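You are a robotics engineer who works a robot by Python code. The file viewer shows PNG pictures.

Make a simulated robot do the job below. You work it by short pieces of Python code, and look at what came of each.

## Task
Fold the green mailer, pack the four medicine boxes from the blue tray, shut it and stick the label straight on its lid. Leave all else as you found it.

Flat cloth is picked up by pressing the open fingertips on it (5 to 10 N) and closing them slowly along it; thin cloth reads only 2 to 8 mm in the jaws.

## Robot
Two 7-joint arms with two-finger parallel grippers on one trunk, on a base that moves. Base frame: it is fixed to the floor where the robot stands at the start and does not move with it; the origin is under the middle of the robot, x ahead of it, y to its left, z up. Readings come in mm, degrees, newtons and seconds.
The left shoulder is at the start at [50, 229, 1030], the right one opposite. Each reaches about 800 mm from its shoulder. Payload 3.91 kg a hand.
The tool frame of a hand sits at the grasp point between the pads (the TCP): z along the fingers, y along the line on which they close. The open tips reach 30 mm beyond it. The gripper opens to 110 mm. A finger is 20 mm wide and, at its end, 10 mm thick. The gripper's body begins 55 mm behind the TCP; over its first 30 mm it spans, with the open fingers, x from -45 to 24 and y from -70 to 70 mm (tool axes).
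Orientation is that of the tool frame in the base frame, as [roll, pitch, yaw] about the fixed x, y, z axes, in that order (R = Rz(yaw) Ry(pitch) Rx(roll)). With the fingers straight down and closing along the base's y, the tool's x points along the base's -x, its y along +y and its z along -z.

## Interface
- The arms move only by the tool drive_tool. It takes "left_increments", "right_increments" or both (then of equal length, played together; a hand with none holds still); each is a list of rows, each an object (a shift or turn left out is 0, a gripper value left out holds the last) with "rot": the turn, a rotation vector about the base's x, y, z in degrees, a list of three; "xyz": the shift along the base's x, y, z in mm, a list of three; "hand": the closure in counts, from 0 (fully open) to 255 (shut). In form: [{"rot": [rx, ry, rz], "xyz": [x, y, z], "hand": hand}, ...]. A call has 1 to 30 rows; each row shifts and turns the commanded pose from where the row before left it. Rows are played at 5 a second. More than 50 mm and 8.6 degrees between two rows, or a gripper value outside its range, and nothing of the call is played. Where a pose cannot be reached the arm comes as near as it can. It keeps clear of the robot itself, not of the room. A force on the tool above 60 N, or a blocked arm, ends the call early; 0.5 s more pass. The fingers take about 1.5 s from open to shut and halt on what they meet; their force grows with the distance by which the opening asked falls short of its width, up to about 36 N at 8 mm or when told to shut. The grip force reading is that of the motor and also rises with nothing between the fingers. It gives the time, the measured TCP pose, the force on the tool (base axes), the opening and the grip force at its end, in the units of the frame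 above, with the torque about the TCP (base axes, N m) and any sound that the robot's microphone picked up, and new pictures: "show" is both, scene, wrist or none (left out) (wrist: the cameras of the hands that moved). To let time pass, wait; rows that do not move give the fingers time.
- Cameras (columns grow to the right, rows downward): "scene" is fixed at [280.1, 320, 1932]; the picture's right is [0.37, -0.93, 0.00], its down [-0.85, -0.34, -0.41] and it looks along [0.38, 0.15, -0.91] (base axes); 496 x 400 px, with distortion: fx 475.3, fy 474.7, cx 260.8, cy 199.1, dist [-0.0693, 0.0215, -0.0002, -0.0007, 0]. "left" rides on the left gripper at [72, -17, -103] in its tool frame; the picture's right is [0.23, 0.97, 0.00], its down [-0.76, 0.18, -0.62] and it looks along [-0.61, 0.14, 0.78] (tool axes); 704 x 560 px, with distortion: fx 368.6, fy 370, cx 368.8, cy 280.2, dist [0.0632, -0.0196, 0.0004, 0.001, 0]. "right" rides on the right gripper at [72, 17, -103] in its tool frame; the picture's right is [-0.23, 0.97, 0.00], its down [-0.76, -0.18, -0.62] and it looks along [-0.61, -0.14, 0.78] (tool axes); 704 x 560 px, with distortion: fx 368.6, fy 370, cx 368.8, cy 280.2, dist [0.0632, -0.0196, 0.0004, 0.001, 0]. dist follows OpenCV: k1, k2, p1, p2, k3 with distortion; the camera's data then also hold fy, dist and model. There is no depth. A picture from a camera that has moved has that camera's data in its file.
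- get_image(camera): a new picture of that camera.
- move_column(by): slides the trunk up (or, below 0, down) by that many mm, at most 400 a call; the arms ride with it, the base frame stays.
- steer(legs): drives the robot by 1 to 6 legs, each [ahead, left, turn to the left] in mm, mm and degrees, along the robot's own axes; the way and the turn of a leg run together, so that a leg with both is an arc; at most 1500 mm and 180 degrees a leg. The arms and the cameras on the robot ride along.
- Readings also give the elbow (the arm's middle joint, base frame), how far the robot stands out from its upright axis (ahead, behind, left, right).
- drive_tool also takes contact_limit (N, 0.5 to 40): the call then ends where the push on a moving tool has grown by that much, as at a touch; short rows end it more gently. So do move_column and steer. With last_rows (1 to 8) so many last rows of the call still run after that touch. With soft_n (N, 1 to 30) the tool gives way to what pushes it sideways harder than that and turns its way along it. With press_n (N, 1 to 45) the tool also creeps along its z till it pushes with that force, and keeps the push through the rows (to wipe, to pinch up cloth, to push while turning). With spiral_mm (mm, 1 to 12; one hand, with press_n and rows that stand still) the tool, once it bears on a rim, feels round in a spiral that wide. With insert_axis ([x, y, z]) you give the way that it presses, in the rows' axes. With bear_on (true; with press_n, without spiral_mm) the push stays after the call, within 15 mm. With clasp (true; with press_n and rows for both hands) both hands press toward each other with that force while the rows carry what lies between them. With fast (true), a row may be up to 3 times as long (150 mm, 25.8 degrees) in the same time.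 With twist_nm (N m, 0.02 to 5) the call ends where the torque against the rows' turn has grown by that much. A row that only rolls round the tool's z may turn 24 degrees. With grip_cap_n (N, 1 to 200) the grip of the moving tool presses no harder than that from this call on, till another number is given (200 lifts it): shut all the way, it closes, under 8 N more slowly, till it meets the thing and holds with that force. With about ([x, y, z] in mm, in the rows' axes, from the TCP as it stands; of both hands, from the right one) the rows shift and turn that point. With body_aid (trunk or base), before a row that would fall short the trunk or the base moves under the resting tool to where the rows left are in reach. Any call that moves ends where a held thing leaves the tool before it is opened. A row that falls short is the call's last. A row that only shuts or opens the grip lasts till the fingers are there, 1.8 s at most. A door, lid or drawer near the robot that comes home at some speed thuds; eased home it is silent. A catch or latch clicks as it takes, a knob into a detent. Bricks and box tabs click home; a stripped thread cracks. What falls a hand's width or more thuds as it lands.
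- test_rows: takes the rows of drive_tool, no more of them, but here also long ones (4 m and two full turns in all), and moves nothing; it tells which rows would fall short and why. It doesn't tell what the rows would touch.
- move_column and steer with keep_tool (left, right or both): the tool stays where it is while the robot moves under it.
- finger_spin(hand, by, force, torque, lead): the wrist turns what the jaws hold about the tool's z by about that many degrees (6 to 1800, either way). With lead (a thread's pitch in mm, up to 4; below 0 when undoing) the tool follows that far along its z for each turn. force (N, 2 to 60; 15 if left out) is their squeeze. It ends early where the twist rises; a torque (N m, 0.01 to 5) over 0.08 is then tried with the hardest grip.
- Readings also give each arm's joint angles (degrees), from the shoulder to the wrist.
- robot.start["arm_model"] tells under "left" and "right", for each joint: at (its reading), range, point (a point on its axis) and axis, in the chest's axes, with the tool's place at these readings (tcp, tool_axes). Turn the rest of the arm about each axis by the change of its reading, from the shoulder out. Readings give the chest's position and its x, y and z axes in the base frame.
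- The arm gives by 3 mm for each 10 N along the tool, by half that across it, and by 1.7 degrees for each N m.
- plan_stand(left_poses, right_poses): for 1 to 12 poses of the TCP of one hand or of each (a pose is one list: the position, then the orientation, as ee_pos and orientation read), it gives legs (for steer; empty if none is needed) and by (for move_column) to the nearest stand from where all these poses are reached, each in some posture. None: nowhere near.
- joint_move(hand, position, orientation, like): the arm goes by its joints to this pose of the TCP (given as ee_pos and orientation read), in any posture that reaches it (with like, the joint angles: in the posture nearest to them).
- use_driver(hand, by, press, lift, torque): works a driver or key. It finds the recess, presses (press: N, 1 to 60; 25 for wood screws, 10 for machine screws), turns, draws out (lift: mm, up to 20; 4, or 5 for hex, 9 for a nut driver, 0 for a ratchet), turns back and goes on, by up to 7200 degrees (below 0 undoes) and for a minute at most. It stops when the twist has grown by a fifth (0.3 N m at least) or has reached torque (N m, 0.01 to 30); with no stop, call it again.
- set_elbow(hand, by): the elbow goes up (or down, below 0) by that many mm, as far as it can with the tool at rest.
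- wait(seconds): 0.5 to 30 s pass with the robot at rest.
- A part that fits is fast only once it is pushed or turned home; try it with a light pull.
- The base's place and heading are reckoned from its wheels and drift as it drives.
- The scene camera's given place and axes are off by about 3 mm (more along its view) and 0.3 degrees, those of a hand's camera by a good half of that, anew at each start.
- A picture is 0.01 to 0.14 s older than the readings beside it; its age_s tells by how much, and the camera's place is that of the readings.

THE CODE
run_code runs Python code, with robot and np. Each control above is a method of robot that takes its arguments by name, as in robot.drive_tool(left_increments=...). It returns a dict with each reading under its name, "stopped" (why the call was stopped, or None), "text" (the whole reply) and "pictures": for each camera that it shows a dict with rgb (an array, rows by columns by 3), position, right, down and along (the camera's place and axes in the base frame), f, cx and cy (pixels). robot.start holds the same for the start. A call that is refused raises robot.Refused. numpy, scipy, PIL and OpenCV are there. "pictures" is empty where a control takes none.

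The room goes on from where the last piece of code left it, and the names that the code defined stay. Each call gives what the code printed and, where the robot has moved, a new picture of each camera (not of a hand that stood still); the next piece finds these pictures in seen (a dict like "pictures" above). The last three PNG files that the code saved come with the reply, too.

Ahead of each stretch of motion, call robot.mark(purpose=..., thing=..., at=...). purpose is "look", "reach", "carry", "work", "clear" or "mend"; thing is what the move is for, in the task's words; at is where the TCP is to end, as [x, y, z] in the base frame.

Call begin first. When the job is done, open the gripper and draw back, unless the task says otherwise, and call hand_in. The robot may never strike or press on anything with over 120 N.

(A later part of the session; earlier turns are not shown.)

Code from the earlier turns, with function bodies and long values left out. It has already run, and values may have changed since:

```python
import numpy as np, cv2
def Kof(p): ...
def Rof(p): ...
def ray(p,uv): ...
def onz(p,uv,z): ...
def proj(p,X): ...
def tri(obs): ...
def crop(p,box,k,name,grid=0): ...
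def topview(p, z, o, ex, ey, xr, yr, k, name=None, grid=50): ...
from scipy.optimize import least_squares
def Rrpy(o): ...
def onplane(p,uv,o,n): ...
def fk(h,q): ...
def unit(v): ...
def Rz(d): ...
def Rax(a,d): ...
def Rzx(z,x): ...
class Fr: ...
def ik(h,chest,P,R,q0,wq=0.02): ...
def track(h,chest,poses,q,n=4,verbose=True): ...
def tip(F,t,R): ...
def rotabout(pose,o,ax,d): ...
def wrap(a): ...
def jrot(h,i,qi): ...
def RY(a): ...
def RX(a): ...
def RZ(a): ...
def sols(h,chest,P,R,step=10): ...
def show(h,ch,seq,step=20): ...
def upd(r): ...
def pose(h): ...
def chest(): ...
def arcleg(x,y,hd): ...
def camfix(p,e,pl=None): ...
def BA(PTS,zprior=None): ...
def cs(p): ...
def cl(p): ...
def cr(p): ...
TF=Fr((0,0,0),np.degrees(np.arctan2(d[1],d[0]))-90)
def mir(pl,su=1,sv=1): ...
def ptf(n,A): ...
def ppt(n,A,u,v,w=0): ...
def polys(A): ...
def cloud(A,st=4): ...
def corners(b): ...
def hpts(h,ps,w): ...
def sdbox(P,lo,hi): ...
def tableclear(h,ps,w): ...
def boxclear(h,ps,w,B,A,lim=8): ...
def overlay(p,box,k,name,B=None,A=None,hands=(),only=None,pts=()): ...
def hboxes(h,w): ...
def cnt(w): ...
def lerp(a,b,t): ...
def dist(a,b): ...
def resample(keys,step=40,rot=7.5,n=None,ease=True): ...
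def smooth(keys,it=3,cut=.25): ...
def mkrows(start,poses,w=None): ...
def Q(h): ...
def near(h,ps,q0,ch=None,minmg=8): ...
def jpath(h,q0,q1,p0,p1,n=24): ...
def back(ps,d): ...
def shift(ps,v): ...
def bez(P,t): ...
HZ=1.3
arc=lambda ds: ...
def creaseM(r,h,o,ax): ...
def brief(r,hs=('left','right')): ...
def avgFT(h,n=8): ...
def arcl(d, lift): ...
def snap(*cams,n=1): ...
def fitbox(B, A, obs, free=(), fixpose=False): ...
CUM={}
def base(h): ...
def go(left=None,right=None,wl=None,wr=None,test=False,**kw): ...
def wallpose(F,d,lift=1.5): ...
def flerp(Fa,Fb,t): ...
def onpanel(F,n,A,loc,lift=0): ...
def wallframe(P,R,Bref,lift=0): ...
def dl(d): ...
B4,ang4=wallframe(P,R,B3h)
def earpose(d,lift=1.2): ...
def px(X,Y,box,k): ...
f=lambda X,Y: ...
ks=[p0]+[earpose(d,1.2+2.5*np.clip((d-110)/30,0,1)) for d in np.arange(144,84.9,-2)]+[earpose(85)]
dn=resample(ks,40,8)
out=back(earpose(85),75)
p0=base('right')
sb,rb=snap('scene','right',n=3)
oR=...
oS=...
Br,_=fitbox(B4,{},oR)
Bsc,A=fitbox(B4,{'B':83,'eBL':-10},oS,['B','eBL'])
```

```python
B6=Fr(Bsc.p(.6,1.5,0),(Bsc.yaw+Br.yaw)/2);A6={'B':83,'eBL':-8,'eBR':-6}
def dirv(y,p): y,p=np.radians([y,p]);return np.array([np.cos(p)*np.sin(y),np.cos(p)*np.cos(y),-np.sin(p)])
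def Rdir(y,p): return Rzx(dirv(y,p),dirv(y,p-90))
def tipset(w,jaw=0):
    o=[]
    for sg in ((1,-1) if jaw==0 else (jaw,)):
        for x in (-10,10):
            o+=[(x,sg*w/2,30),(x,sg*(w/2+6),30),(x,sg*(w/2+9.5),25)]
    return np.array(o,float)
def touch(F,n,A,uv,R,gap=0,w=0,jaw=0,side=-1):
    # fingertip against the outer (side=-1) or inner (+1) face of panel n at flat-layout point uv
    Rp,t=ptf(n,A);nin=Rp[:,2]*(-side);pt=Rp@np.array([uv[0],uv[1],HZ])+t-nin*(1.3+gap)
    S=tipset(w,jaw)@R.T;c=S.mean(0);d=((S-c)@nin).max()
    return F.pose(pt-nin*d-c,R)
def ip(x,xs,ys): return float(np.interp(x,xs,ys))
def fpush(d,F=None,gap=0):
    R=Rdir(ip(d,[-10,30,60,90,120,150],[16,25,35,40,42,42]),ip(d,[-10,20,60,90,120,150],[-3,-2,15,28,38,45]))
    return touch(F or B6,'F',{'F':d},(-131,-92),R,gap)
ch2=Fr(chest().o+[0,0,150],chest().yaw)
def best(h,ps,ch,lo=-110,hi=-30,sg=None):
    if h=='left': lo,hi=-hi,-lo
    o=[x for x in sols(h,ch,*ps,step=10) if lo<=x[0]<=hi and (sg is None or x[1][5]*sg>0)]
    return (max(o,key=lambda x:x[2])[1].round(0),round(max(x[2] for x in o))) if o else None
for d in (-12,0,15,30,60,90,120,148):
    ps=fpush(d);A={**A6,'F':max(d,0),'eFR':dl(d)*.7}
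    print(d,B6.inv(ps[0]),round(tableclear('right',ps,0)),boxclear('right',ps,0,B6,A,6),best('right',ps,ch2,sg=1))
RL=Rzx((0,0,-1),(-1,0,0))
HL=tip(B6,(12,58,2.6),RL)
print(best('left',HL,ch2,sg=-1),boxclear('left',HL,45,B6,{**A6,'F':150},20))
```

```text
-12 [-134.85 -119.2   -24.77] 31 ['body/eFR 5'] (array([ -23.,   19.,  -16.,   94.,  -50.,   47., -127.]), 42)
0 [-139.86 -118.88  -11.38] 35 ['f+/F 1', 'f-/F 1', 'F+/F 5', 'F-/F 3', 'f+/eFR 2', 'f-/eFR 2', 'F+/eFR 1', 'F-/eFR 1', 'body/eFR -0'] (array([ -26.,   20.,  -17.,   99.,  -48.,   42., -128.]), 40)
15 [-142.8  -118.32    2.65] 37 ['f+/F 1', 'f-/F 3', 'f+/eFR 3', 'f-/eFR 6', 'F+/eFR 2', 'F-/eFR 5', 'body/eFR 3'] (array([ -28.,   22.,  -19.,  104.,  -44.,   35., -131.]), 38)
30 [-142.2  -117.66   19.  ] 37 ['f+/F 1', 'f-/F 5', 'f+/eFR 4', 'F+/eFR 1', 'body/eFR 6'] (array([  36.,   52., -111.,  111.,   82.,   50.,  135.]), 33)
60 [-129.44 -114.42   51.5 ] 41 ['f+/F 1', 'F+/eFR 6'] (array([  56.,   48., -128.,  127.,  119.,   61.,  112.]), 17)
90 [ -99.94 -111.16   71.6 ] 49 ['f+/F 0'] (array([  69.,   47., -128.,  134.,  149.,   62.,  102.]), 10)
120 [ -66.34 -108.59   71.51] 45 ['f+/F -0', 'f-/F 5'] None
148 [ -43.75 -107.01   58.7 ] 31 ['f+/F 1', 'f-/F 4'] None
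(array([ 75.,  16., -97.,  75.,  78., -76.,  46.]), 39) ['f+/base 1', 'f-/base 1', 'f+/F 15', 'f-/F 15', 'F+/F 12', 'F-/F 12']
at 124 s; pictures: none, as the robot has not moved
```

```python
def fpush(d,F=None,gap=0):
    R=Rdir(ip(d,[-10,30,60,90,120,150],[16,18,18,16,14,12]),ip(d,[-10,20,60,90,120,150],[-3,-2,8,20,30,38]))
    return touch(F or B6,'F',{'F':d},(-131,-90),R,gap)
for d in (-12,0,30,60,90,120,148):
    ps=fpush(d);A={**A6,'F':max(d,0),'eFR':dl(d)*.8}
    print(d,ch2.inv(ps[0]-190*ps[1][:,2]).round(0),round(tableclear('right',ps,0)),boxclear('right',ps,0,B6,A,6))
    for sw,q,mg,el in sols('right',ch2,*ps,step=30):
        if -90<=sw<=-30 and abs(q[0])<120: print('       ',sw,q.round(0),round(mg),el.round(0))
```

```text
-12 [ 205. -242. -417.] 31 ['body/eFR 5']
        -90 [  16.   48.  -83.   94. -139.  -43.  -11.] 25 [ 112. -444. -215.]
        -90 [ 16.  48. -83.  94.  41.  43. 169.] 3 [ 112. -444. -215.]
        -60 [ -11.   38.  -44.   94.   -6.   36. -157.] 15 [  17. -408. -252.]
        -30 [-23.  19. -17.  94. 131. -46.  53.] 33 [ -48. -326. -278.]
        -30 [ -23.   19.  -17.   94.  -49.   46. -127.] 42 [ -48. -326. -278.]
0 [ 200. -240. -403.] 35 ['f+/F 1', 'f-/F 1', 'F+/F 3', 'F-/F 1', 'f+/eFR 2', 'f-/eFR 2', 'F+/eFR 1', 'F-/eFR 1', 'body/eFR -3']
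        -90 [  16.   49.  -84.   98. -136.  -41.  -15.] 28 [ 111. -452. -208.]
        -90 [ 16.  49. -84.  98.  44.  41. 165.] 7 [ 111. -452. -208.]
        -60 [ -12.   39.  -44.   98.   -4.   33. -158.] 14 [  12. -415. -246.]
        -30 [-25.  20. -17.  98. 130. -44.  55.] 34 [ -57. -330. -274.]
        -30 [ -25.   20.  -17.   98.  -50.   44. -125.] 41 [ -57. -330. -274.]
30 [ 196. -238. -363.] 35 ['f+/F 1', 'f-/F 5', 'f+/eFR 4', 'F+/eFR 1', 'body/eFR -1']
        -90 [  18.   54.  -85.  108. -125.  -35.  -24.] 36 [ 112. -468. -189.]
        -90 [ 18.  54. -85. 108.  55.  35. 156.] 16 [ 112. -468. -189.]
        -60 [ -15.   43.  -42.  108.   -3.   23. -158.] 14 [   5. -430. -232.]
        -30 [-28.  22. -16. 108. 122. -37.  65.] 36 [ -70. -340. -264.]
        -30 [ -28.   22.  -16.  108.  -58.   37. -115.] 36 [ -70. -340. -264.]
60 [ 212. -240. -308.] 39 ['f+/F 1', 'F+/F 5', 'f+/eFR 4', 'F+/eFR 1', 'body/eFR 1']
        -90 [  22.   59.  -83.  118. -107.  -23.  -37.] 26 [ 118. -485. -162.]
        -90 [ 22.  59. -83. 118.  73.  23. 143.] 26 [ 118. -485. -162.]
        -60 [-15.  46. -37. 118. 145. -11.  57.] 19 [   9. -444. -220.]
        -60 [ -15.   46.  -37.  118.  -35.   11. -123.] 26 [   9. -444. -220.]
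        -30 [-28.  23. -13. 118.  97. -34.  93.] 26 [ -65. -347. -263.]
        -30 [-28.  23. -13. 118. -83.  34. -87.] 26 [ -65. -347. -263.]
90 [ 253. -243. -250.] 48 ['f+/F 0', 'F+/F 4', 'F+/eFR 3']
        -90 [ 33.  63. -83. 124. -47. -10. -87.] 20 [ 139. -496. -132.]
        -90 [ 33.  63. -83. 124. 133.  10.  93.] 20 [ 139. -496. -132.]
        -60 [ -7.  49. -34. 124.  65. -20. 146.] 20 [  41. -454. -214.]
        -60 [  -7.   49.  -34.  124. -115.   20.  -34.] 20 [  41. -454. -214.]
        -30 [-19.  25. -12. 124.  69. -45. 126.] 20 [ -26. -354. -274.]
        -30 [ -19.   25.  -12.  124. -111.   45.  -54.] 20 [ -26. -354. -274.]
120 [ 295. -241. -217.] 47 ['f+/F 0', 'F+/eFR 5']
        -90 [  45.   62.  -86.  123.   28.  -14. -154.] 18 [ 167. -493. -115.]
        -90 [  45.   62.  -86.  123. -152.   14.   26.] 12 [ 167. -493. -115.]
        -60 [  5.  49. -37. 123.  60. -34. 158.] 14 [  83. -454. -211.]
        -60 [   5.   49.  -37.  123. -120.   34.  -22.] 21 [  83. -454. -211.]
        -30 [ -9.  25. -13. 123.  59. -57. 139.] 21 [  25. -357. -282.]
        -30 [  -9.   25.  -13.  123. -121.   57.  -41.] 21 [  25. -357. -282.]
148 [ 331. -237. -208.] 32 ['f+/F -0', 'f-/F 5']
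        -90 [  52.   59.  -88.  118. -127.   20.    5.] 26 [ 191. -484. -109.]
        -60 [ 14.  47. -41. 118.  61. -43. 158.] 14 [ 117. -448. -210.]
        -60 [  14.   47.  -41.  118. -119.   43.  -22.] 26 [ 117. -448. -210.]
        -30 [ -1.  25. -16. 118.  56. -65. 142.] 26 [  65. -355. -284.]
        -30 [  -1.   25.  -16.  118. -124.   65.  -38.] 26 [  65. -355. -284.]
at 124 s; pictures: none, as the robot has not moved
```

```python
def Rsched(x,xs,Rs_):
    x=np.clip(x,xs[0],xs[-1]);i=min(np.searchsorted(xs,x,side='right')-1,len(xs)-2)
    return lerp((np.zeros(3),Rs_[i]),(np.zeros(3),Rs_[i+1]),(x-xs[i])/(xs[i+1]-xs[i]))[1]
def Rroll(y,p,r): return Rdir(y,p)@Rz(r)
FS=([-12,10,35,60,90,120,150],[Rroll(24,-3,0),Rroll(24,-3,0),Rroll(28,5,-4),Rroll(30,24,-15),Rroll(28,44,-32),Rroll(26,58,-48),Rroll(26,66,-60)])
def fpush(d,F=None,gap=0): return touch(F or B6,'F',{'F':d},(-131,-90),Rsched(d,*FS),gap)
print(FS[1][-1])
def hh(hl,wl,hr,wr):
    P=(hpts('right',hr,wr)-hl[0])@hl[1]
    a=min(sdbox(P,*b).min() for b in hboxes('left',wl).values())
    P=(hpts('left',hl,wl)-hr[0])@hr[1]
    return round(min(a,min(sdbox(P,*b).min() for b in hboxes('right',wr).values())))
for d in (-12,0,20,35,60,75,90,120,148):
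    ps=fpush(d);A={**A6,'F':max(d,0),'eFR':dl(d)*.8}
    print(d,ch2.inv(ps[0]-190*ps[1][:,2]).round(0),round(tableclear('right',ps,0)),hh(HL,45,ps,0),boxclear('right',ps,0,B6,A,6))
    for sw,q,mg,el in sols('right',ch2,*ps,step=30):
        if -90<=sw<=-30 and abs(q[0])<120 and q[5]>0: print('       ',sw,q.round(0),round(mg),el.round(0))
```

```text
[[-0.58  0.8   0.18]
 [ 0.79  0.49  0.37]
 [ 0.2   0.35 -0.91]]
-12 [ 181. -224. -417.] 31 169 ['body/eFR 5']
        -90 [ 19.  47. -93.  96.  60.  49. 151.] 21 [ 125. -440. -215.]
        -30 [ -25.   22.  -23.   96.  -32.   36. -143.] 29 [ -55. -340. -271.]
0 [ 177. -223. -404.] 35 169 ['f+/F 1', 'f-/F 1', 'F+/F 2', 'F-/F 1', 'f+/eFR 2', 'f-/eFR 3', 'F+/eFR 1', 'F-/eFR 1', 'body/eFR 2']
        -90 [ 20.  48. -94. 100.  62.  48. 149.] 23 [ 125. -446. -209.]
        -30 [ -26.   23.  -23.  100.  -33.   34. -142.] 30 [ -61. -344. -266.]
20 [ 171. -219. -373.] 37 161 ['f+/F 0', 'f-/F 4', 'F+/F 5', 'f+/eFR 4', 'F+/eFR 2', 'body/eFR 4']
        -90 [ 23.  51. -97. 108.  73.  46. 138.] 34 [ 131. -457. -194.]
        -60 [-11.  44. -53. 108.  35.  26. 163.] 9 [  18. -435. -230.]
        -30 [ -29.   26.  -24.  108.  -36.   26. -139.] 33 [ -70. -356. -257.]
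35 [ 168. -213. -341.] 36 150 ['f+/F 0', 'f-/F 6', 'F+/F 6', 'f+/eFR 5', 'F+/eFR 2']
        -90 [  29.   53. -102.  115.   88.   45.  123.] 29 [ 144. -465. -179.]
        -60 [-10.  48. -55. 115.  61.  20. 136.] 29 [  25. -448. -219.]
        -30 [ -30.   28.  -25.  115.  -44.   15. -132.] 29 [ -72. -369. -249.]
60 [ 190. -200. -250.] 42 132 ['f+/F 1', 'F+/F 3', 'F+/eFR 4']
        -90 [  46.   57. -109.  132.  137.   43.   78.] 12 [ 180. -477. -134.]
        -60 [ -1.  53. -56. 132. 159.  28.  37.] 5 [  59. -466. -201.]
        -30 [ -25.   32.  -26.  132. -157.   28.  -25.] 7 [ -46. -387. -250.]
75 [ 222. -195. -207.] 47 119 ['f+/F 0', 'F+/F 4', 'F+/eFR 3']
        -30 [ -16.   31.  -25.  135. -154.   49.  -30.] 9 [  -8. -380. -265.]
90 [ 252. -182. -173.] 48 108 ['f+/F -0', 'F+/eFR 5']
        -60 [  18.   50.  -56.  135. -157.   56.   -5.] 7 [ 128. -454. -199.]
        -30 [  -5.   29.  -28.  135. -153.   68.  -34.] 9 [  43. -371. -276.]
120 [ 313. -163. -141.] 47 91 ['f+/F 1', 'f-/F 5']
        -90 [  71.   49. -100.  128. -137.   54.   -5.] 16 [ 254. -451.  -75.]
        -60 [  33.   44.  -58.  128. -139.   72.  -28.] 16 [ 186. -431. -193.]
        -30 [  11.   24.  -31.  128. -148.   88.  -50.] 16 [ 119. -348. -278.]
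148 [ 354. -152. -145.] 31 66 ['f+/F 1', 'f-/F 2']
        -90 [  72.   45.  -98.  119. -126.   57.  -24.] 25 [ 272. -433.  -76.]
        -60 [  38.   40.  -59.  119. -134.   77.  -42.] 25 [ 212. -413. -191.]
        -30 [  17.   22.  -32.  119. -147.   94.  -63.] 17 [ 152. -333. -274.]
at 124 s; pictures: none, as the robot has not moved
```

```python
def chain(h,ch,poses,q0,sw=-60):
    out=[]
    for ps in poses:
        o=[x for x in sols(h,ch,*ps,step=10) if abs(x[0]-sw)<=20 and abs(x[1][0])<130 and x[1][5]*np.sign(q0[5])>0]
        if not o: out.append(None);continue
        x=max(o,key=lambda x:min(x[2],abs(x[1][5]))-.2*abs(x[0]-sw));out.append(x)
    return out
tests={'push':[fpush(d) for d in (-12,20,35,60,75,90,120,148)],
'backear':[tip(B6,(90,-165,20),Rdir(0,35)),tip(B6,(40,-75,20),Rdir(45,45))],
'side':[tip(B6,(0,-195,-12),Rzx((0,1,0),(1,0,0))),tip(B6,(0,-114,40),Rzx((0,0,-1),(1,0,0)))]}
for da,db,dz in ((-60,110,80),(-90,100,60),(-90,0,80),(-40,150,120)):
    c=Fr(chest().o+TF.d(da,db,dz),chest().yaw);print('==',da,db,dz,'left',best('left',HL,c,sg=-1))
    for k,v in tests.items():
        print(k,[None if x is None else (x[1][3:].round().astype(int).tolist()) for x in chain('right',c,v,Q('right'))])
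```

```text
== -60 110 80 left (array([ 78., -12., -86.,  37.,  78., -85.,  32.]), 11)
push [[103, -45, 43, -114], [114, -41, 31, -114], [121, -56, 23, -99], [133, -118, 33, -37], [133, -120, 48, -34], [131, -120, 61, -35], [121, -115, 77, -49], [112, -116, 83, -62]]
backear [[57, -51, 69, -89], [109, -133, 57, 12]]
side [[52, -22, 83, -27], [93, -102, 93, 63]]
== -90 100 60 left (array([ 83., -20., -93.,  15.,  89., -83.,  20.]), 3)
push [[104, -56, 43, -103], [114, -56, 31, -98], [121, -74, 26, -80], [131, -122, 34, -27], [130, -120, 49, -28], [127, -118, 63, -32], [116, -113, 79, -49], [106, -108, 77, -59]]
backear [[50, -49, 72, -88], [104, -128, 52, 19]]
side [[50, -29, 84, -21], [84, -100, 94, 60]]
== -90 0 80 left (array([ 82.,   5., -93.,  48.,  86., -82.,  28.]), 28)
push [[103, -32, 22, -129], [113, 79, 27, 140], [120, 104, 25, 116], [130, -150, 43, -12], [129, -146, 49, -2], [126, -136, 63, -13], [114, -124, 77, -35], [104, -116, 75, -46]]
backear [[62, -53, 58, -79], [101, -142, 54, 36]]
side [[64, -27, 67, -23], [80, -102, 92, 70]]
== -40 150 120 left (array([ 75., -21., -89.,  26.,  77., -80.,  32.]), 2)
push [[93, -37, 52, -123], [104, -44, 45, -116], [112, -53, 38, -108], [127, -99, 35, -64], [129, -110, 46, -53], [129, -116, 58, -49], [121, -116, 74, -59], [113, -117, 80, -70]]
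backear [[50, -51, 74, -97], [108, -131, 51, 3]]
side [[32, -44, 100, -29], [96, -106, 89, 59]]
at 124 s; pictures: none, as the robot has not moved
```

```python
robot.mark(purpose='reach',thing='green mailer (room for the front wall)',at=pose('right')[0].round().tolist())
r=upd(robot.steer(legs=[[-60,60,0]],keep_tool='right'));brief(r);print(r['robot x, y, heading'])
r=upd(robot.move_column(by=80,keep_tool='both'));brief(r);print(r['chest position'])
CUM.clear()
sb,rb,lb=snap('scene','right','left',n=2)
overlay(rb,(0,0,704,400),2,'a.png',Br,A6)
overlay(lb,(0,0,704,400),2,'b.png',B6,A6)
```

```text
t 126.4 stopped: None
  left [434.3, 381.1, 992.3] [180.0, 0.0, -164.9] F [0.3, -0.6, 0.9] meanF None T [0.02, 0.0, 0.02] w 110.0 g 0.0 q [94.6, 66.4, -66.1, 112.9, 103.6, -114.9, 50.0]
  right [756.0, -167.4, 886.6] [-165.7, -71.3, 76.6] F [0.3, -0.1, -0.1] meanF None T [-0.01, 0.01, -0.03] w 30.3 g 0.0 q [55.2, 57.4, -49.8, 68.5, -39.7, 74.0, -77.5]
[152.4, -16.8, 15.1]
t 128.3 stopped: None
  left [434.0, 381.4, 992.0] [180.0, 0.0, -164.9] F [-0.2, 0.0, 1.3] meanF None T [-0.01, 0.0, -0.01] w 110.0 g 0.0 q [85.6, 70.6, -70.5, 118.5, 96.1, -104.2, 48.4]
  right [755.7, -167.0, 886.3] [-165.7, -71.3, 76.6] F [-1.3, 0.1, 0.7] meanF None T [0.04, 0.01, -0.03] w 30.3 g 0.0 q [48.9, 52.9, -50.3, 61.4, -39.6, 73.9, -87.4]
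[149.4, -17.0, 1108.8]
at 128 s; pictures: scene, left, a.png, b.png
```

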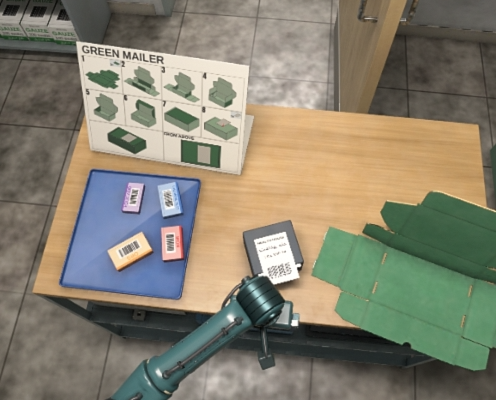

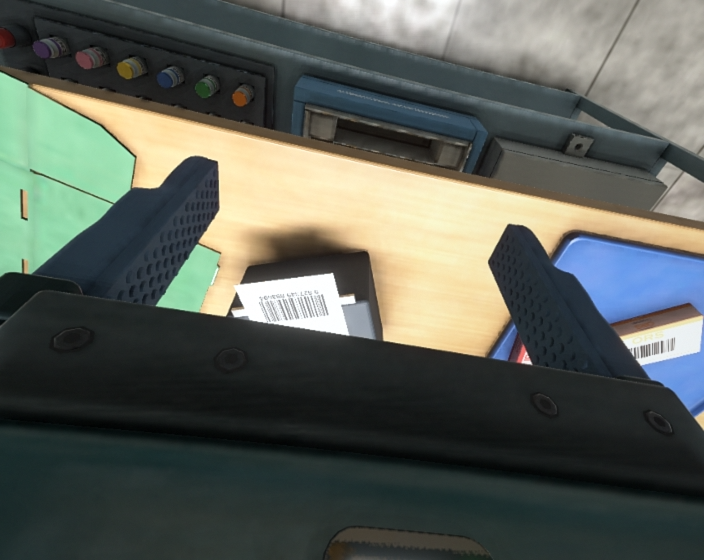

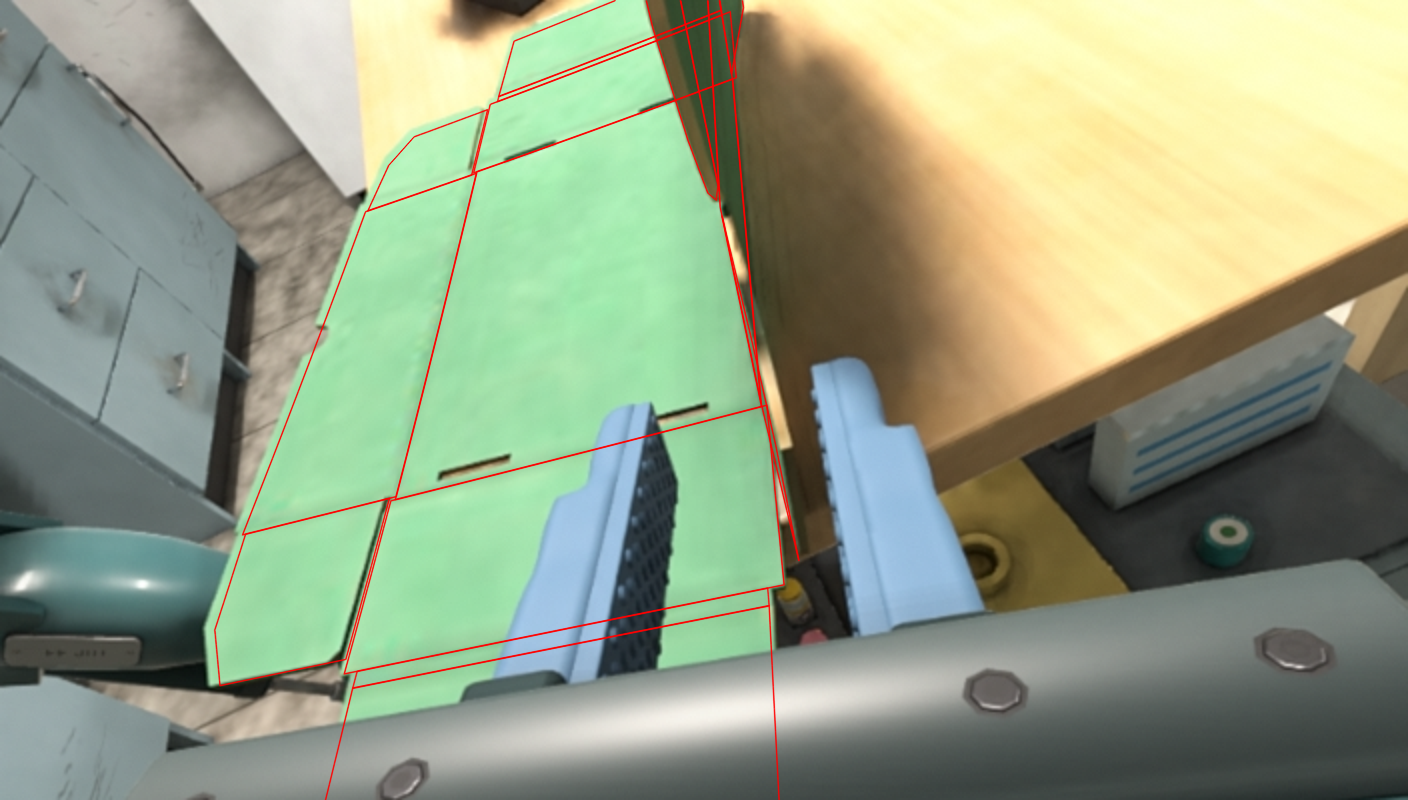

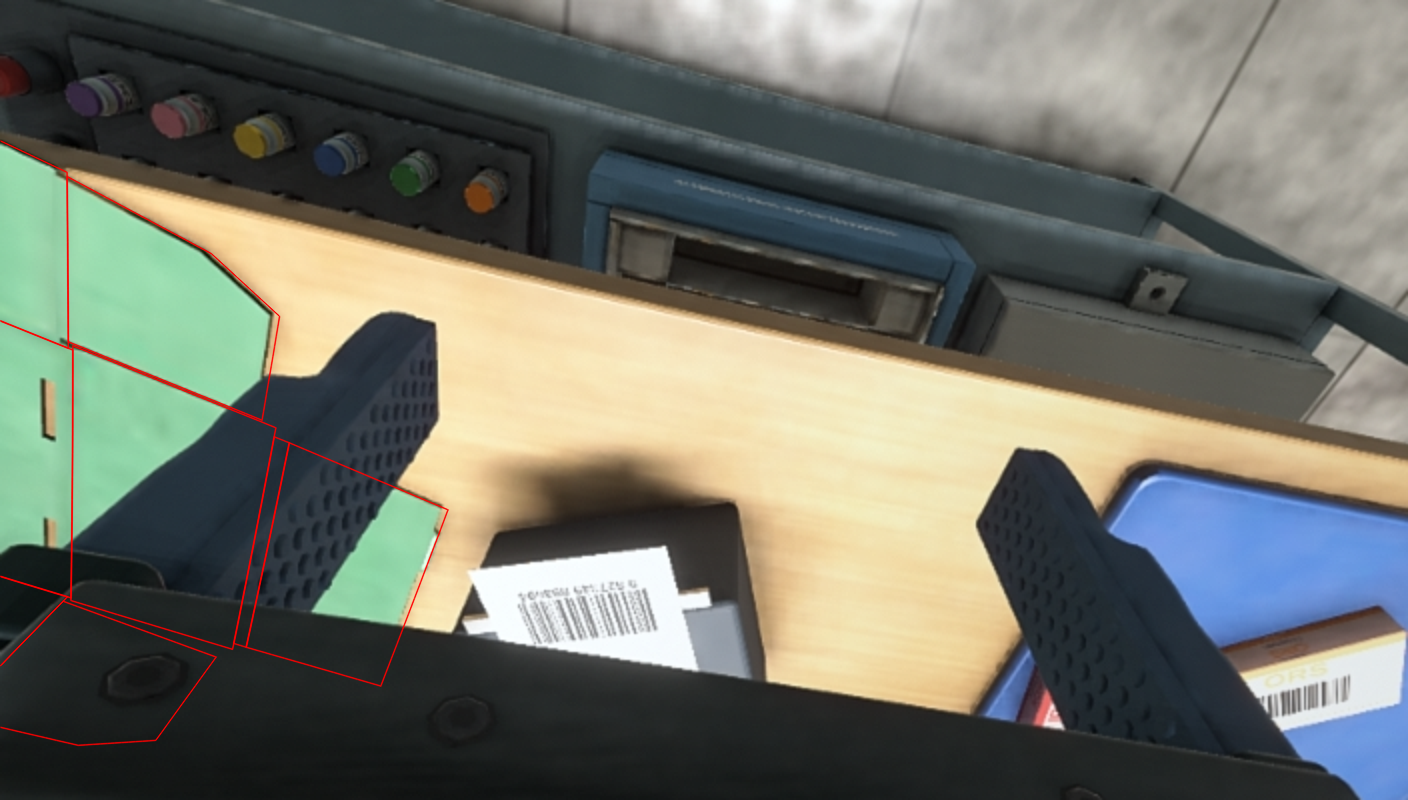

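```python
FS=([-12,10,35,60,90,120,150],[Rroll(22,-3,0),Rroll(22,-3,0),Rroll(24,5,-4),Rroll(27,24,-15),Rroll(27,44,-32),Rroll(26,58,-48),Rroll(26,66,-60)])
P0=fpush(-10)
ks=smooth([base('right'),tip(B6,(40,-215,70),Rroll(5,14,0)),tip(B6,(-150,-135,50),Rroll(20,2,0)),shift(P0,B6.d(-50,0,30)),shift(P0,B6.d(-42,0,-6)),P0])
pr=resample(ks,36,7)
HLa=shift(HL,(0,0,7))
kl=smooth([base('left'),tip(B6,(-10,90,130),RL),shift(HL,(0,0,50)),HLa])
pl=resample(kl,n=len(pr));print(len(pr),max(dist(a,b)[0] for a,b in zip(pl,pl[1:])))
for x,y in zip(pr,pl): print(B6.inv(x[0]).round(0),round(tableclear('right',x,10)),boxclear('right',x,20,B6,A6,8),'|',B6.inv(y[0]).round(0),boxclear('left',y,60,B6,A6,12))
push=resample([fpush(d) for d in np.arange(-10,148.1,2)],30,7.5)
go(left=pl,right=pr,test=True);print(len(push))
go(right=[pr[3],pr[7],pr[10],P0]+push,test=True)
```

```text
12 40.720330779046115
[  68. -230.   83.] 74 [] | [-231.  307.  190.] []
[  34. -234.   77.] 66 [] | [-202.  278.  186.] []
[  -1. -226.   72.] 57 [] | [-173.  250.  182.] []
[ -35. -214.   68.] 53 [] | [-144.  222.  178.] []
[ -68. -201.   63.] 49 [] | [-115.  193.  174.] []
[-100. -187.   58.] 47 [] | [-87. 165. 168.] []
[-132. -171.   51.] 56 [] | [-58. 137. 162.] []
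[-161. -153.   40.] 68 [] | [-31. 109. 152.] []
[-180. -131.   20.] 73 [] | [ -6.  82. 134.] []
[-184. -116.  -11.] 72 [] | [ 7. 66. 99.] []
[-156. -116.  -25.] 45 [] | [12. 58. 60.] []
[-139. -116.  -23.] 28 ['body/eFR 3'] | [12. 58. 40.] ['f+/base 8', 'f-/base 8']
12 rows; every row is in reach
15
19 rows; every row is in reach
at 128 s; pictures: scene
```

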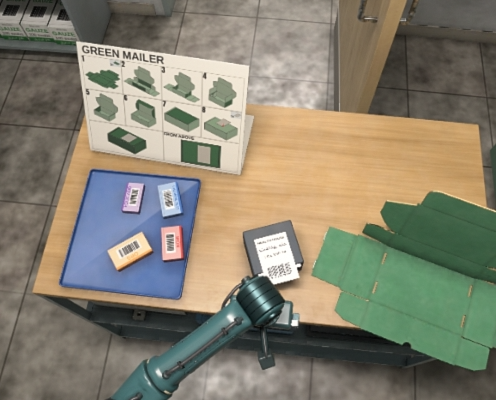

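```python
def fpush(d,F=None,gap=0): return touch(F or B6,'F',{'F':d},(-131,-95),Rsched(d,*FS),gap)
P0=fpush(-10)
ks=smooth([base('right'),tip(B6,(40,-215,70),Rroll(5,14,0)),tip(B6,(-150,-138,50),Rroll(20,2,0)),shift(P0,B6.d(-50,0,30)),shift(P0,B6.d(-42,0,-6)),P0])
pr=resample(ks,33,7);pl=resample(kl,n=len(pr))
robot.mark(purpose='reach',thing='green mailer (hold the base, get under the front wall)',at=P0[0].round().tolist())
r=go(left=pl,right=pr,wl=45,wr=0)
sb,rb,lb=snap('scene','right','left',n=2)
overlay(rb,(0,0,704,400),2,'a.png',B6,A6)
overlay(lb,(0,0,704,400),2,'b.png',B6,A6)
```

```text
t 131.3 stopped: None
  left [687.5, 114.3, 840.2] [179.8, -0.1, 179.0] F [0.2, 0.4, 0.7] meanF None T [-0.03, 0.02, 0.0] w 45.4 g 0.0 q [77.9, 0.3, -84.1, 52.6, 76.8, -87.4, 35.9]
  right [536.7, -62.7, 776.1] [4.5, -87.1, -116.9] F [-0.2, 0.7, -1.1] meanF None T [0.01, -0.04, 0.04] w 0.1 g 26.2 q [-13.5, 45.4, -30.5, 105.2, -7.6, 29.4, -144.8]
   left off target [-0.1 -0.2  0.6] 0.3 deg
   right off target [ 2.2 -0.3 -1.3] 0.5 deg
at 131 s; pictures: scene, right, left, a.png, b.png
```

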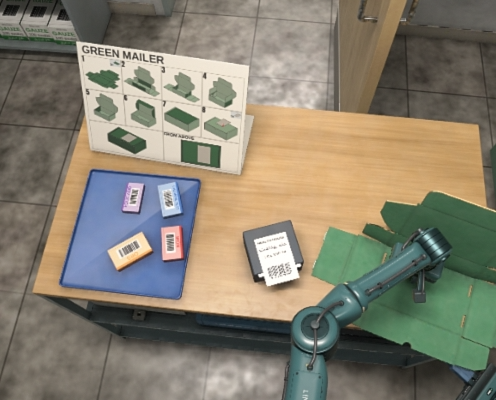

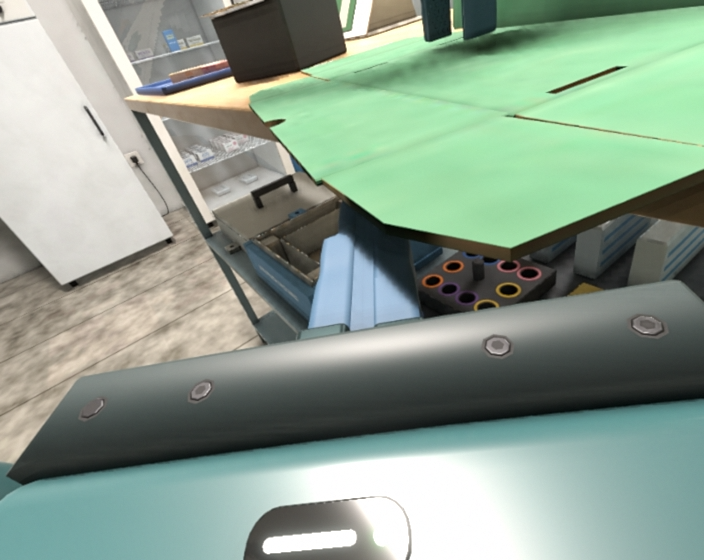

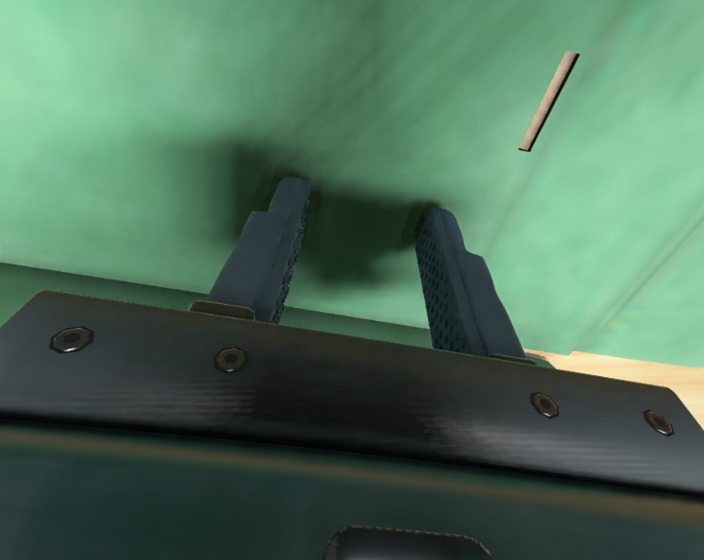

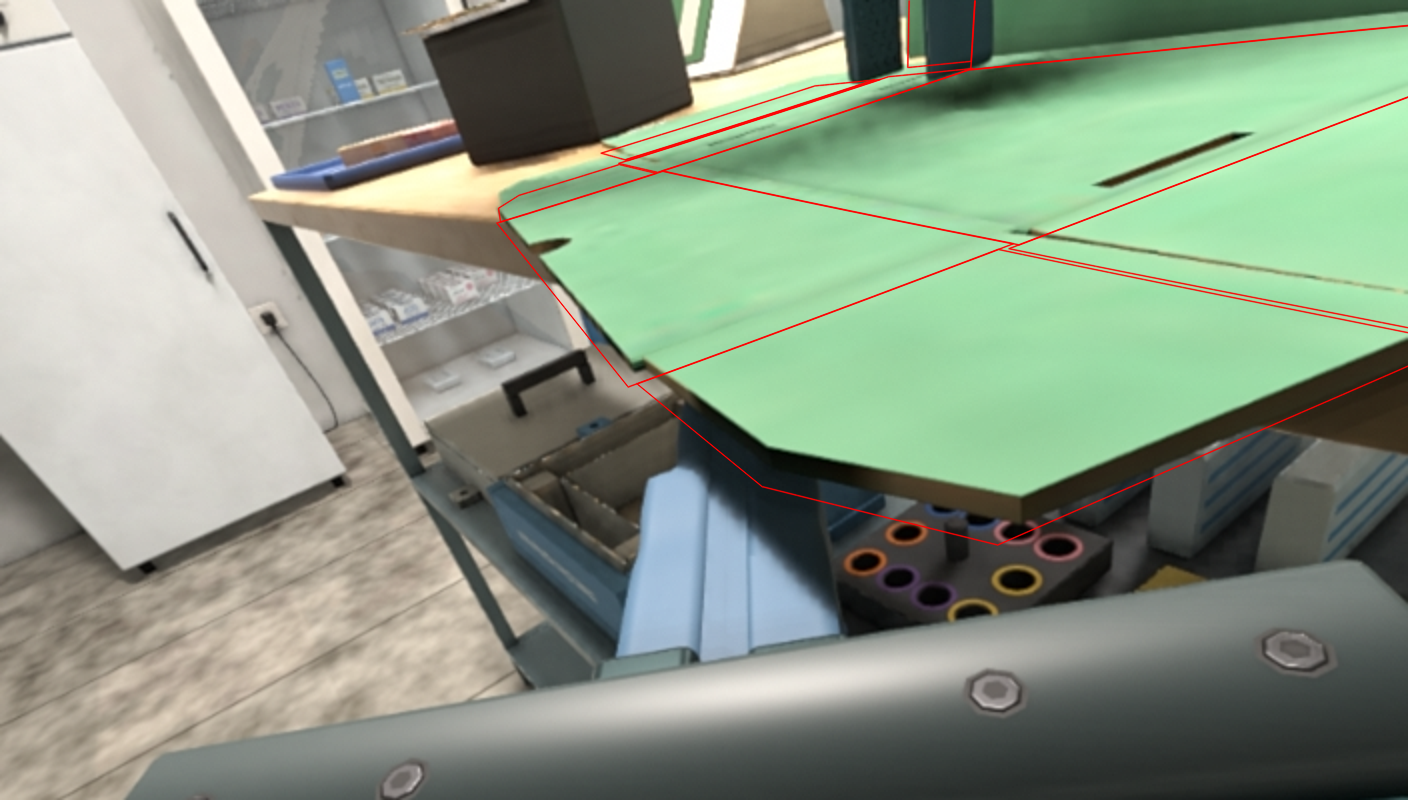

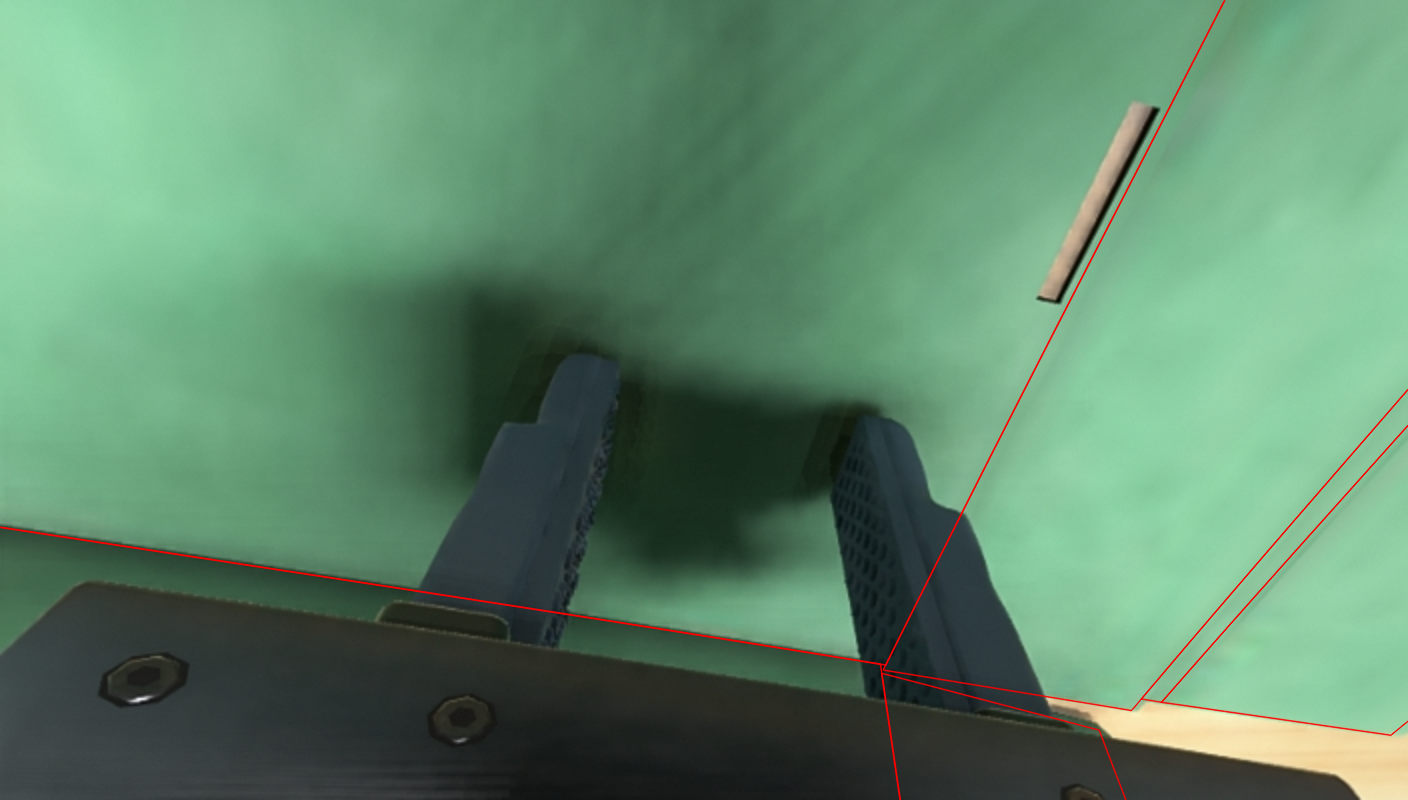

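```python
robot.mark(purpose='work',thing='green mailer (hold the base down)',at=HL[0].round().tolist())
r=upd(robot.drive_tool(left_increments=[{'xyz':[0,0,-3]}]+[{'xyz':[0,0,0]}]*5,press_n=20,bear_on=True));brief(r);CUM.pop('left',None)
r=upd(robot.wait(seconds=.5));brief(r,['left'])
```

```text
t 132.7 stopped: None
  left [687.5, 114.4, 833.0] [179.9, 0.1, 179.0] F [-3.4, 2.4, 19.9] meanF [-2.64, 2.06, 16.76] T [-0.07, 0.12, 0.02] w 45.2 g 0.0 q [77.0, 0.0, -84.0, 51.8, 76.1, -86.6, 35.4]
  right [534.2, -63.6, 776.9] [6.3, -87.0, -119.0] F [0.3, 0.3, 0.7] meanF [0.08, 0.32, 0.0] T [0.01, 0.0, 0.0] w 0.1 g 26.3 q [-13.7, 45.3, -30.5, 105.3, -7.6, 29.2, -144.8]
t 133.2 stopped: None
  left [687.5, 114.4, 833.0] [179.9, 0.1, 179.0] F [-2.7, 2.7, 18.6] meanF [-3.08, 2.29, 19.3] T [-0.04, 0.12, 0.0] w 45.2 g 0.0 q [77.0, 0.0, -84.0, 51.9, 76.1, -86.7, 35.4]
at 133 s; pictures: scene, left
```

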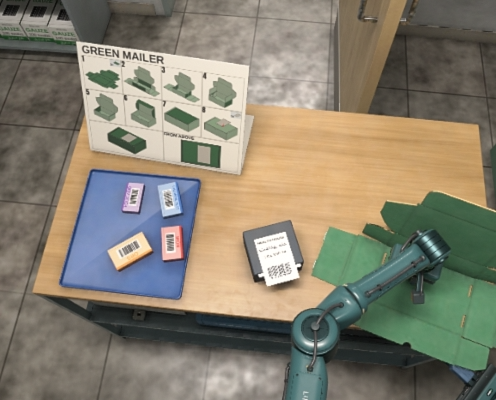

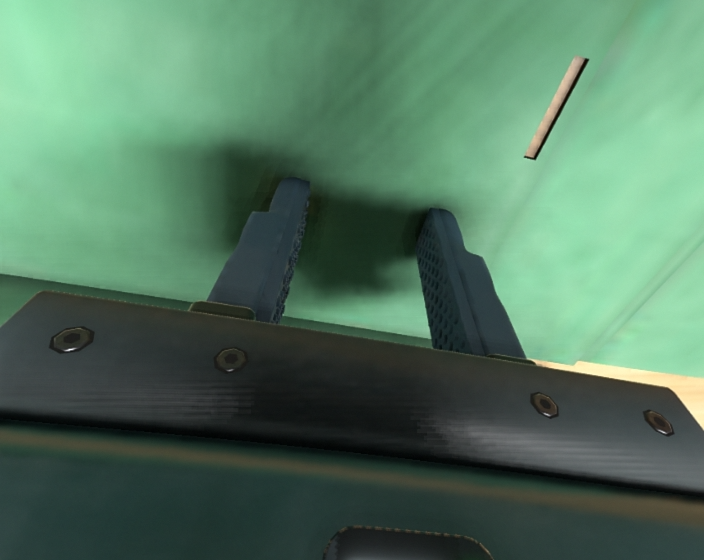

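```python
ZT=800.4;B6=Fr(B6.o*[1,1,0]+[0,0,ZT],B6.yaw)
push=resample([base('right')]+[fpush(d) for d in np.arange(-6,147.1,1.5)],26,7)
robot.mark(purpose='work',thing='green mailer (fold the front wall up)',at=push[-1][0].round().tolist())
r=go(right=push);brief(r,['left'])
sb,rb,lb=snap('scene','right','left',n=2)
A={**A6,'F':147,'eFR':-20,'eFL':-20}
overlay(rb,(0,0,704,400),2,'a.png',B6,A)
overlay(sb,(300,170,496,380),5,'b.png',B6,A)
```

```text
t 137.7 stopped: None
  right [633.7, -48.3, 871.3] [158.3, -12.6, 124.0] F [-7.1, -3.2, 3.3] meanF None T [-0.02, 0.16, -0.02] w 0.1 g 25.8 q [38.0, 39.3, -37.6, 114.2, -122.5, 89.8, -57.3]
   right off target [-3.5  0.1  5.7] 0.4 deg
t 137.7 stopped: None
  left [688.3, 113.9, 832.8] [180.0, 0.5, 179.5] F [3.1, 1.5, 18.6] meanF None T [-0.01, 0.02, 0.29] w 45.0 g 0.0 q [77.0, -0.2, -84.0, 51.4, 75.9, -86.3, 35.8]
at 138 s; pictures: scene, right, a.png, b.png
```

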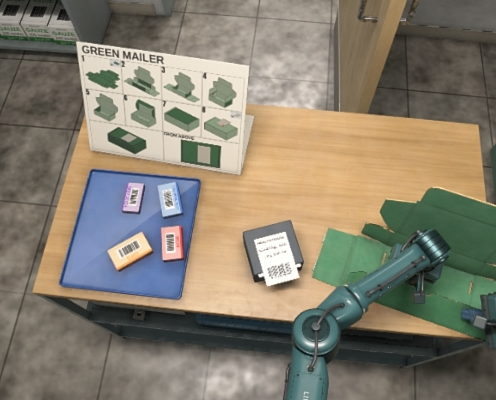

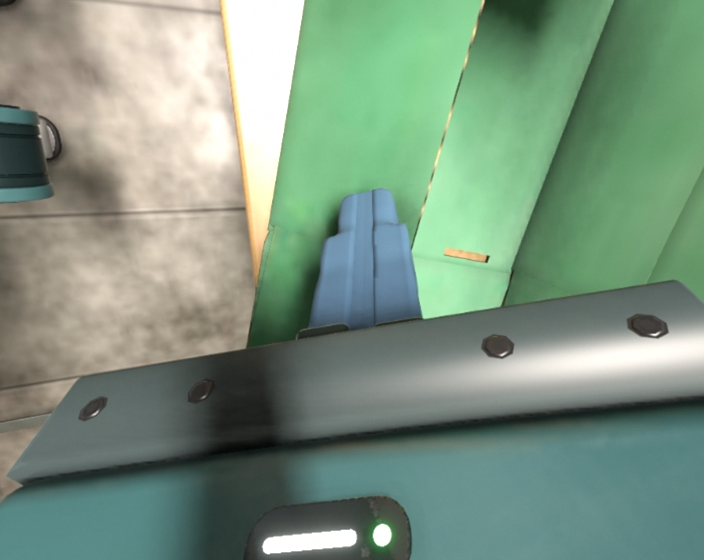

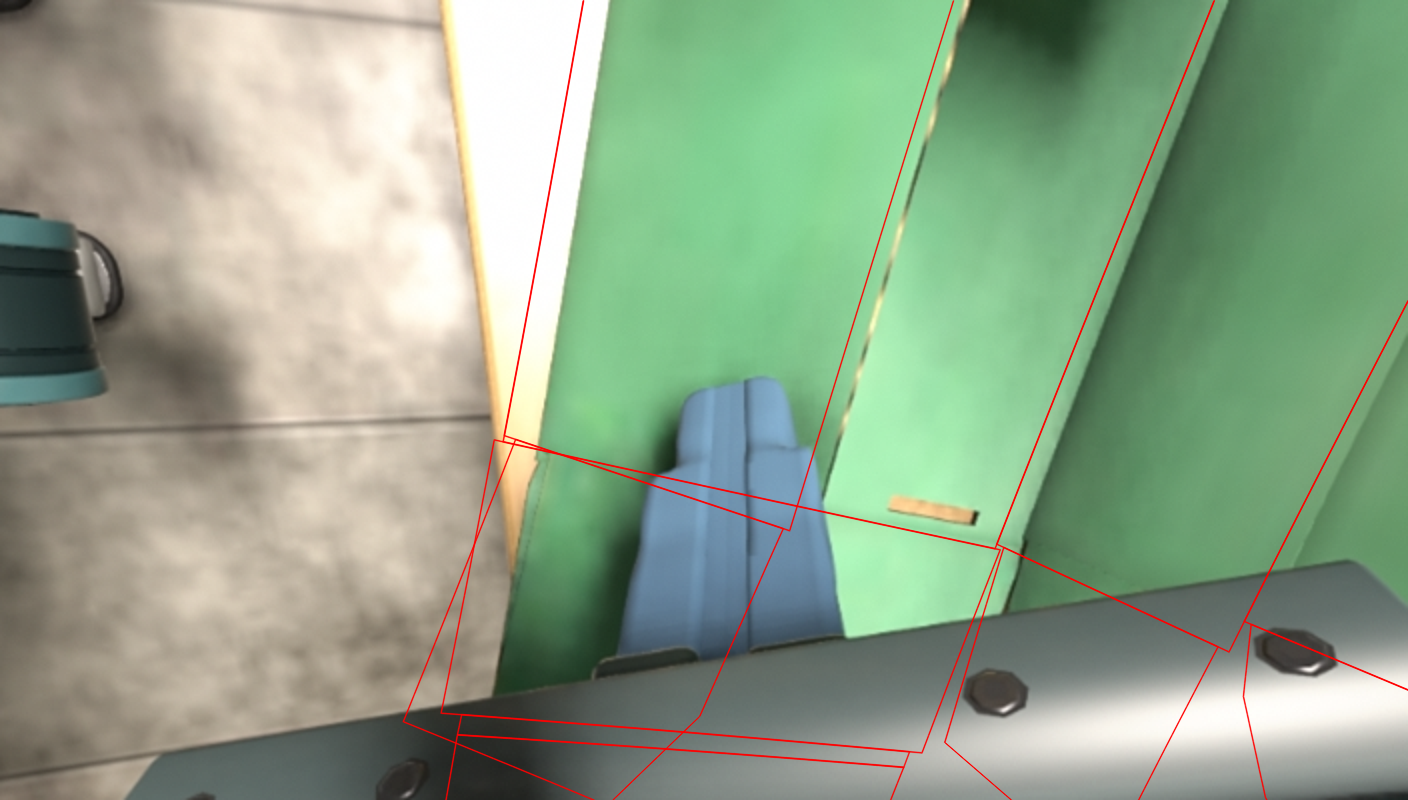

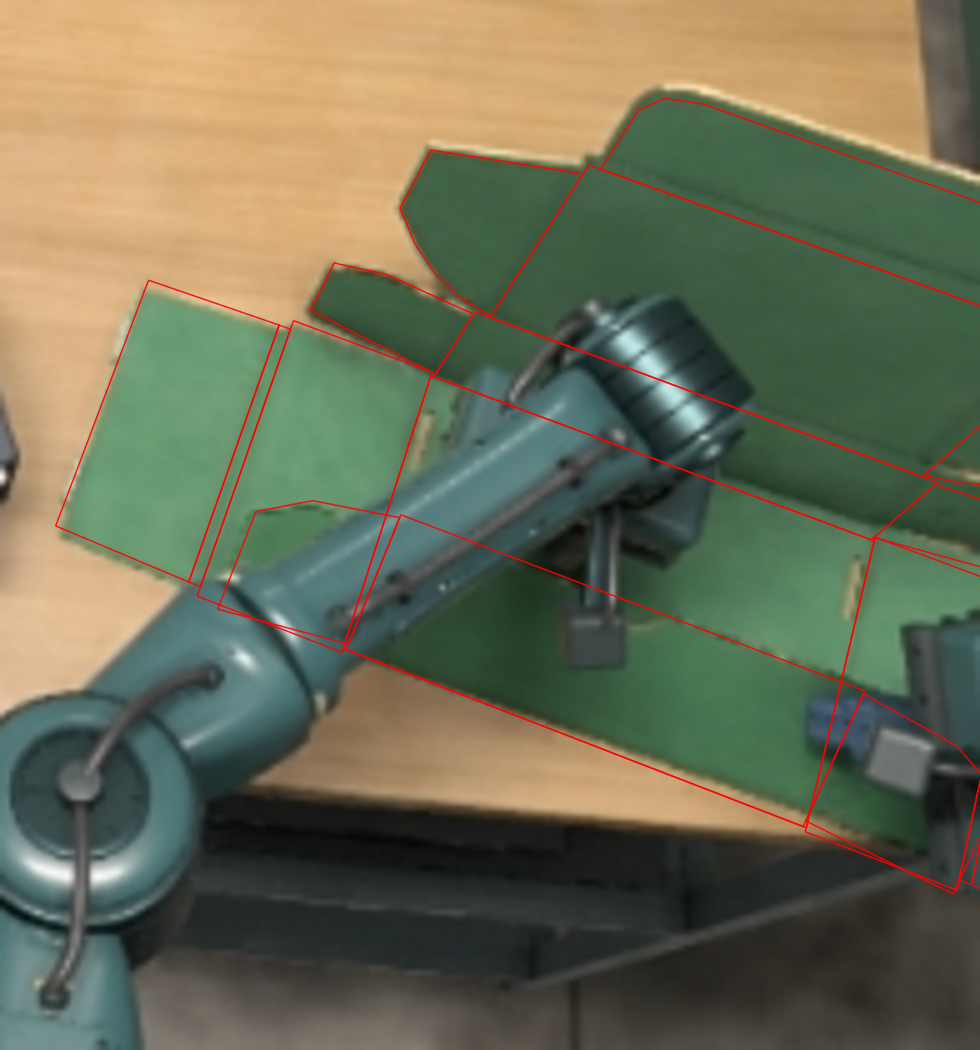

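```python
def fitbox(B,A,obs,free=(),fixpose=False,edges=()):
    # obs: (picture,panel,u,v,pixel[,w]); edges: (picture,panel,(u,v),(u,v),pixel[,w])
    def un(x): 
        A2=dict(A);A2.update(zip(free,x[3:]));return Fr(B.o+[x[0],x[1],0],B.yaw+x[2]),A2
    def f(x):
        F,A2=un(x);r=[proj(o[0],F.p(ppt(o[1],A2,o[2],o[3],o[5] if len(o)>5 else 0)))-o[4] for o in obs]
        for e in edges:
            w=e[5] if len(e)>5 else 0;c=np.array(e[0]['position'])
            n=unit(np.cross(F.p(ppt(e[1],A2,*e[2],w))-c,F.p(ppt(e[1],A2,*e[3],w))-c));r.append([n@ray(e[0],e[4])[0]*e[0]['f']])
        return np.concatenate(r+[x[:3]*(30 if fixpose else .01),.002*(x[3:]-[A.get(k,0) for k in free])])
    o=least_squares(f,np.r_[0,0,0,[A.get(k,0) for k in free]].astype(float));F,A2=un(o.x)
    print('shift',B.inv(F.o)[:2],'yaw',round(o.x[2],2),{k:round(float(A2[k]),1) for k in free},'res',o.fun[:2*len(obs)+len(edges)].round(1))
    return F,A2
f=lambda X,Y:px(X,Y,(300,170),5)
oS=[(sb,'iL',69,262,f(148,288),1.3),(sb,'iL',-69,262,f(60,535),1.3),(sb,'base',39,-109,f(853,586)),(sb,'base',39,109,f(423,441)),(sb,'dL',261,166.5,f(429,146)),(sb,'lid',290.5,105,f(587,158))]
Bsc,A=fitbox(B6,{**A6,'F':142},oS,['B','F'],edges=[(sb,'F',(-145.5,-112),(-145.5,0),f(800,670)),(sb,'F',(-145.5,-112),(-145.5,0),f(710,641))])
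oR=[(rb,'base',55,-109,(488.5,259),1.3),(rb,'base',23,-109,(444.5,251),1.3),(rb,'base',74,-113,(512,271),1.3),(rb,'F',-74,-112.5,(269,229),-1.3)]
Br,A=fitbox(B6,{**A6,'F':142},oR,['F'],edges=[(rb,'F',(-145.5,-112),(-145.5,0),(483,0)),(rb,'F',(-145.5,-112),(-145.5,0),(413,247)),(rb,'F',(-74,-112),(-74,0),(305,0),-1.3),(rb,'base',(72.7,-112),(72.7,0),(615,0),1.3)])
print(Bsc.inv(pose('right')[0]+30*pose('right')[1][:,2]))
```

```text
shift [ 4.6  -2.22] yaw 1.92 {'B': 82.4, 'F': 128.8} res [-0.4 -0.4  0.3  0.2  0.2  0.3 -0.1 -0.2 -0.1  0.2  0.1 -0.2  0.2 -0.2]
shift [ 5.06 -0.01] yaw 2.27 {'F': 136.4} res [ 1.2  1.3 -0.2  1.2  0.6 -0.1  0.1 -1.5  0.1 -0.1  0.5  1.6]
[-41.53 -90.74  43.7 ]
at 138 s; pictures: none, as the robot has not moved
```

```python
B7=Fr((Bsc.o+Br.o)/2,(Bsc.yaw+Br.yaw)/2)
p0=base('right');d=B7.d(2.5,0,-10)
r=go(right=[shift(p0,d*t) for t in (.35,.7,1)]);brief(r,['left'])
sb,rb=snap('scene','right',n=2)
t=B7.inv(pose('right')[0]+30*pose('right')[1][:,2]);print(t,180-np.degrees(np.arctan2(t[2]-1.3,t[0]+74))+9.5)
A={**A6,'F':147,'eFR':-20,'eFL':-20}
overlay(rb,(0,0,704,400),2,'a.png',B7,A)
overlay(sb,(300,170,496,380),5,'b.png',B7,A)
```

```text
t 139.0 stopped: None
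  right [637.5, -49.7, 866.2] [157.4, -12.4, 124.2] F [-4.3, -4.4, 11.8] meanF None T [-0.04, -0.07, -0.05] w 0.1 g 25.8 q [37.5, 39.4, -37.9, 113.5, -123.5, 88.3, -58.0]
   right off target [-2.2 -1.3 10.6] 1.0 deg
t 139.0 stopped: None
  left [688.3, 113.9, 832.8] [180.0, 0.6, 179.5] F [3.0, 0.1, 18.5] meanF None T [-0.02, 0.05, 0.27] w 45.0 g 0.0 q [77.0, -0.2, -84.0, 51.4, 75.8, -86.2, 35.8]
[-37.91 -93.04  38.75] 143.44145057505654
at 140 s; pictures: scene, right, a.png, b.png
```

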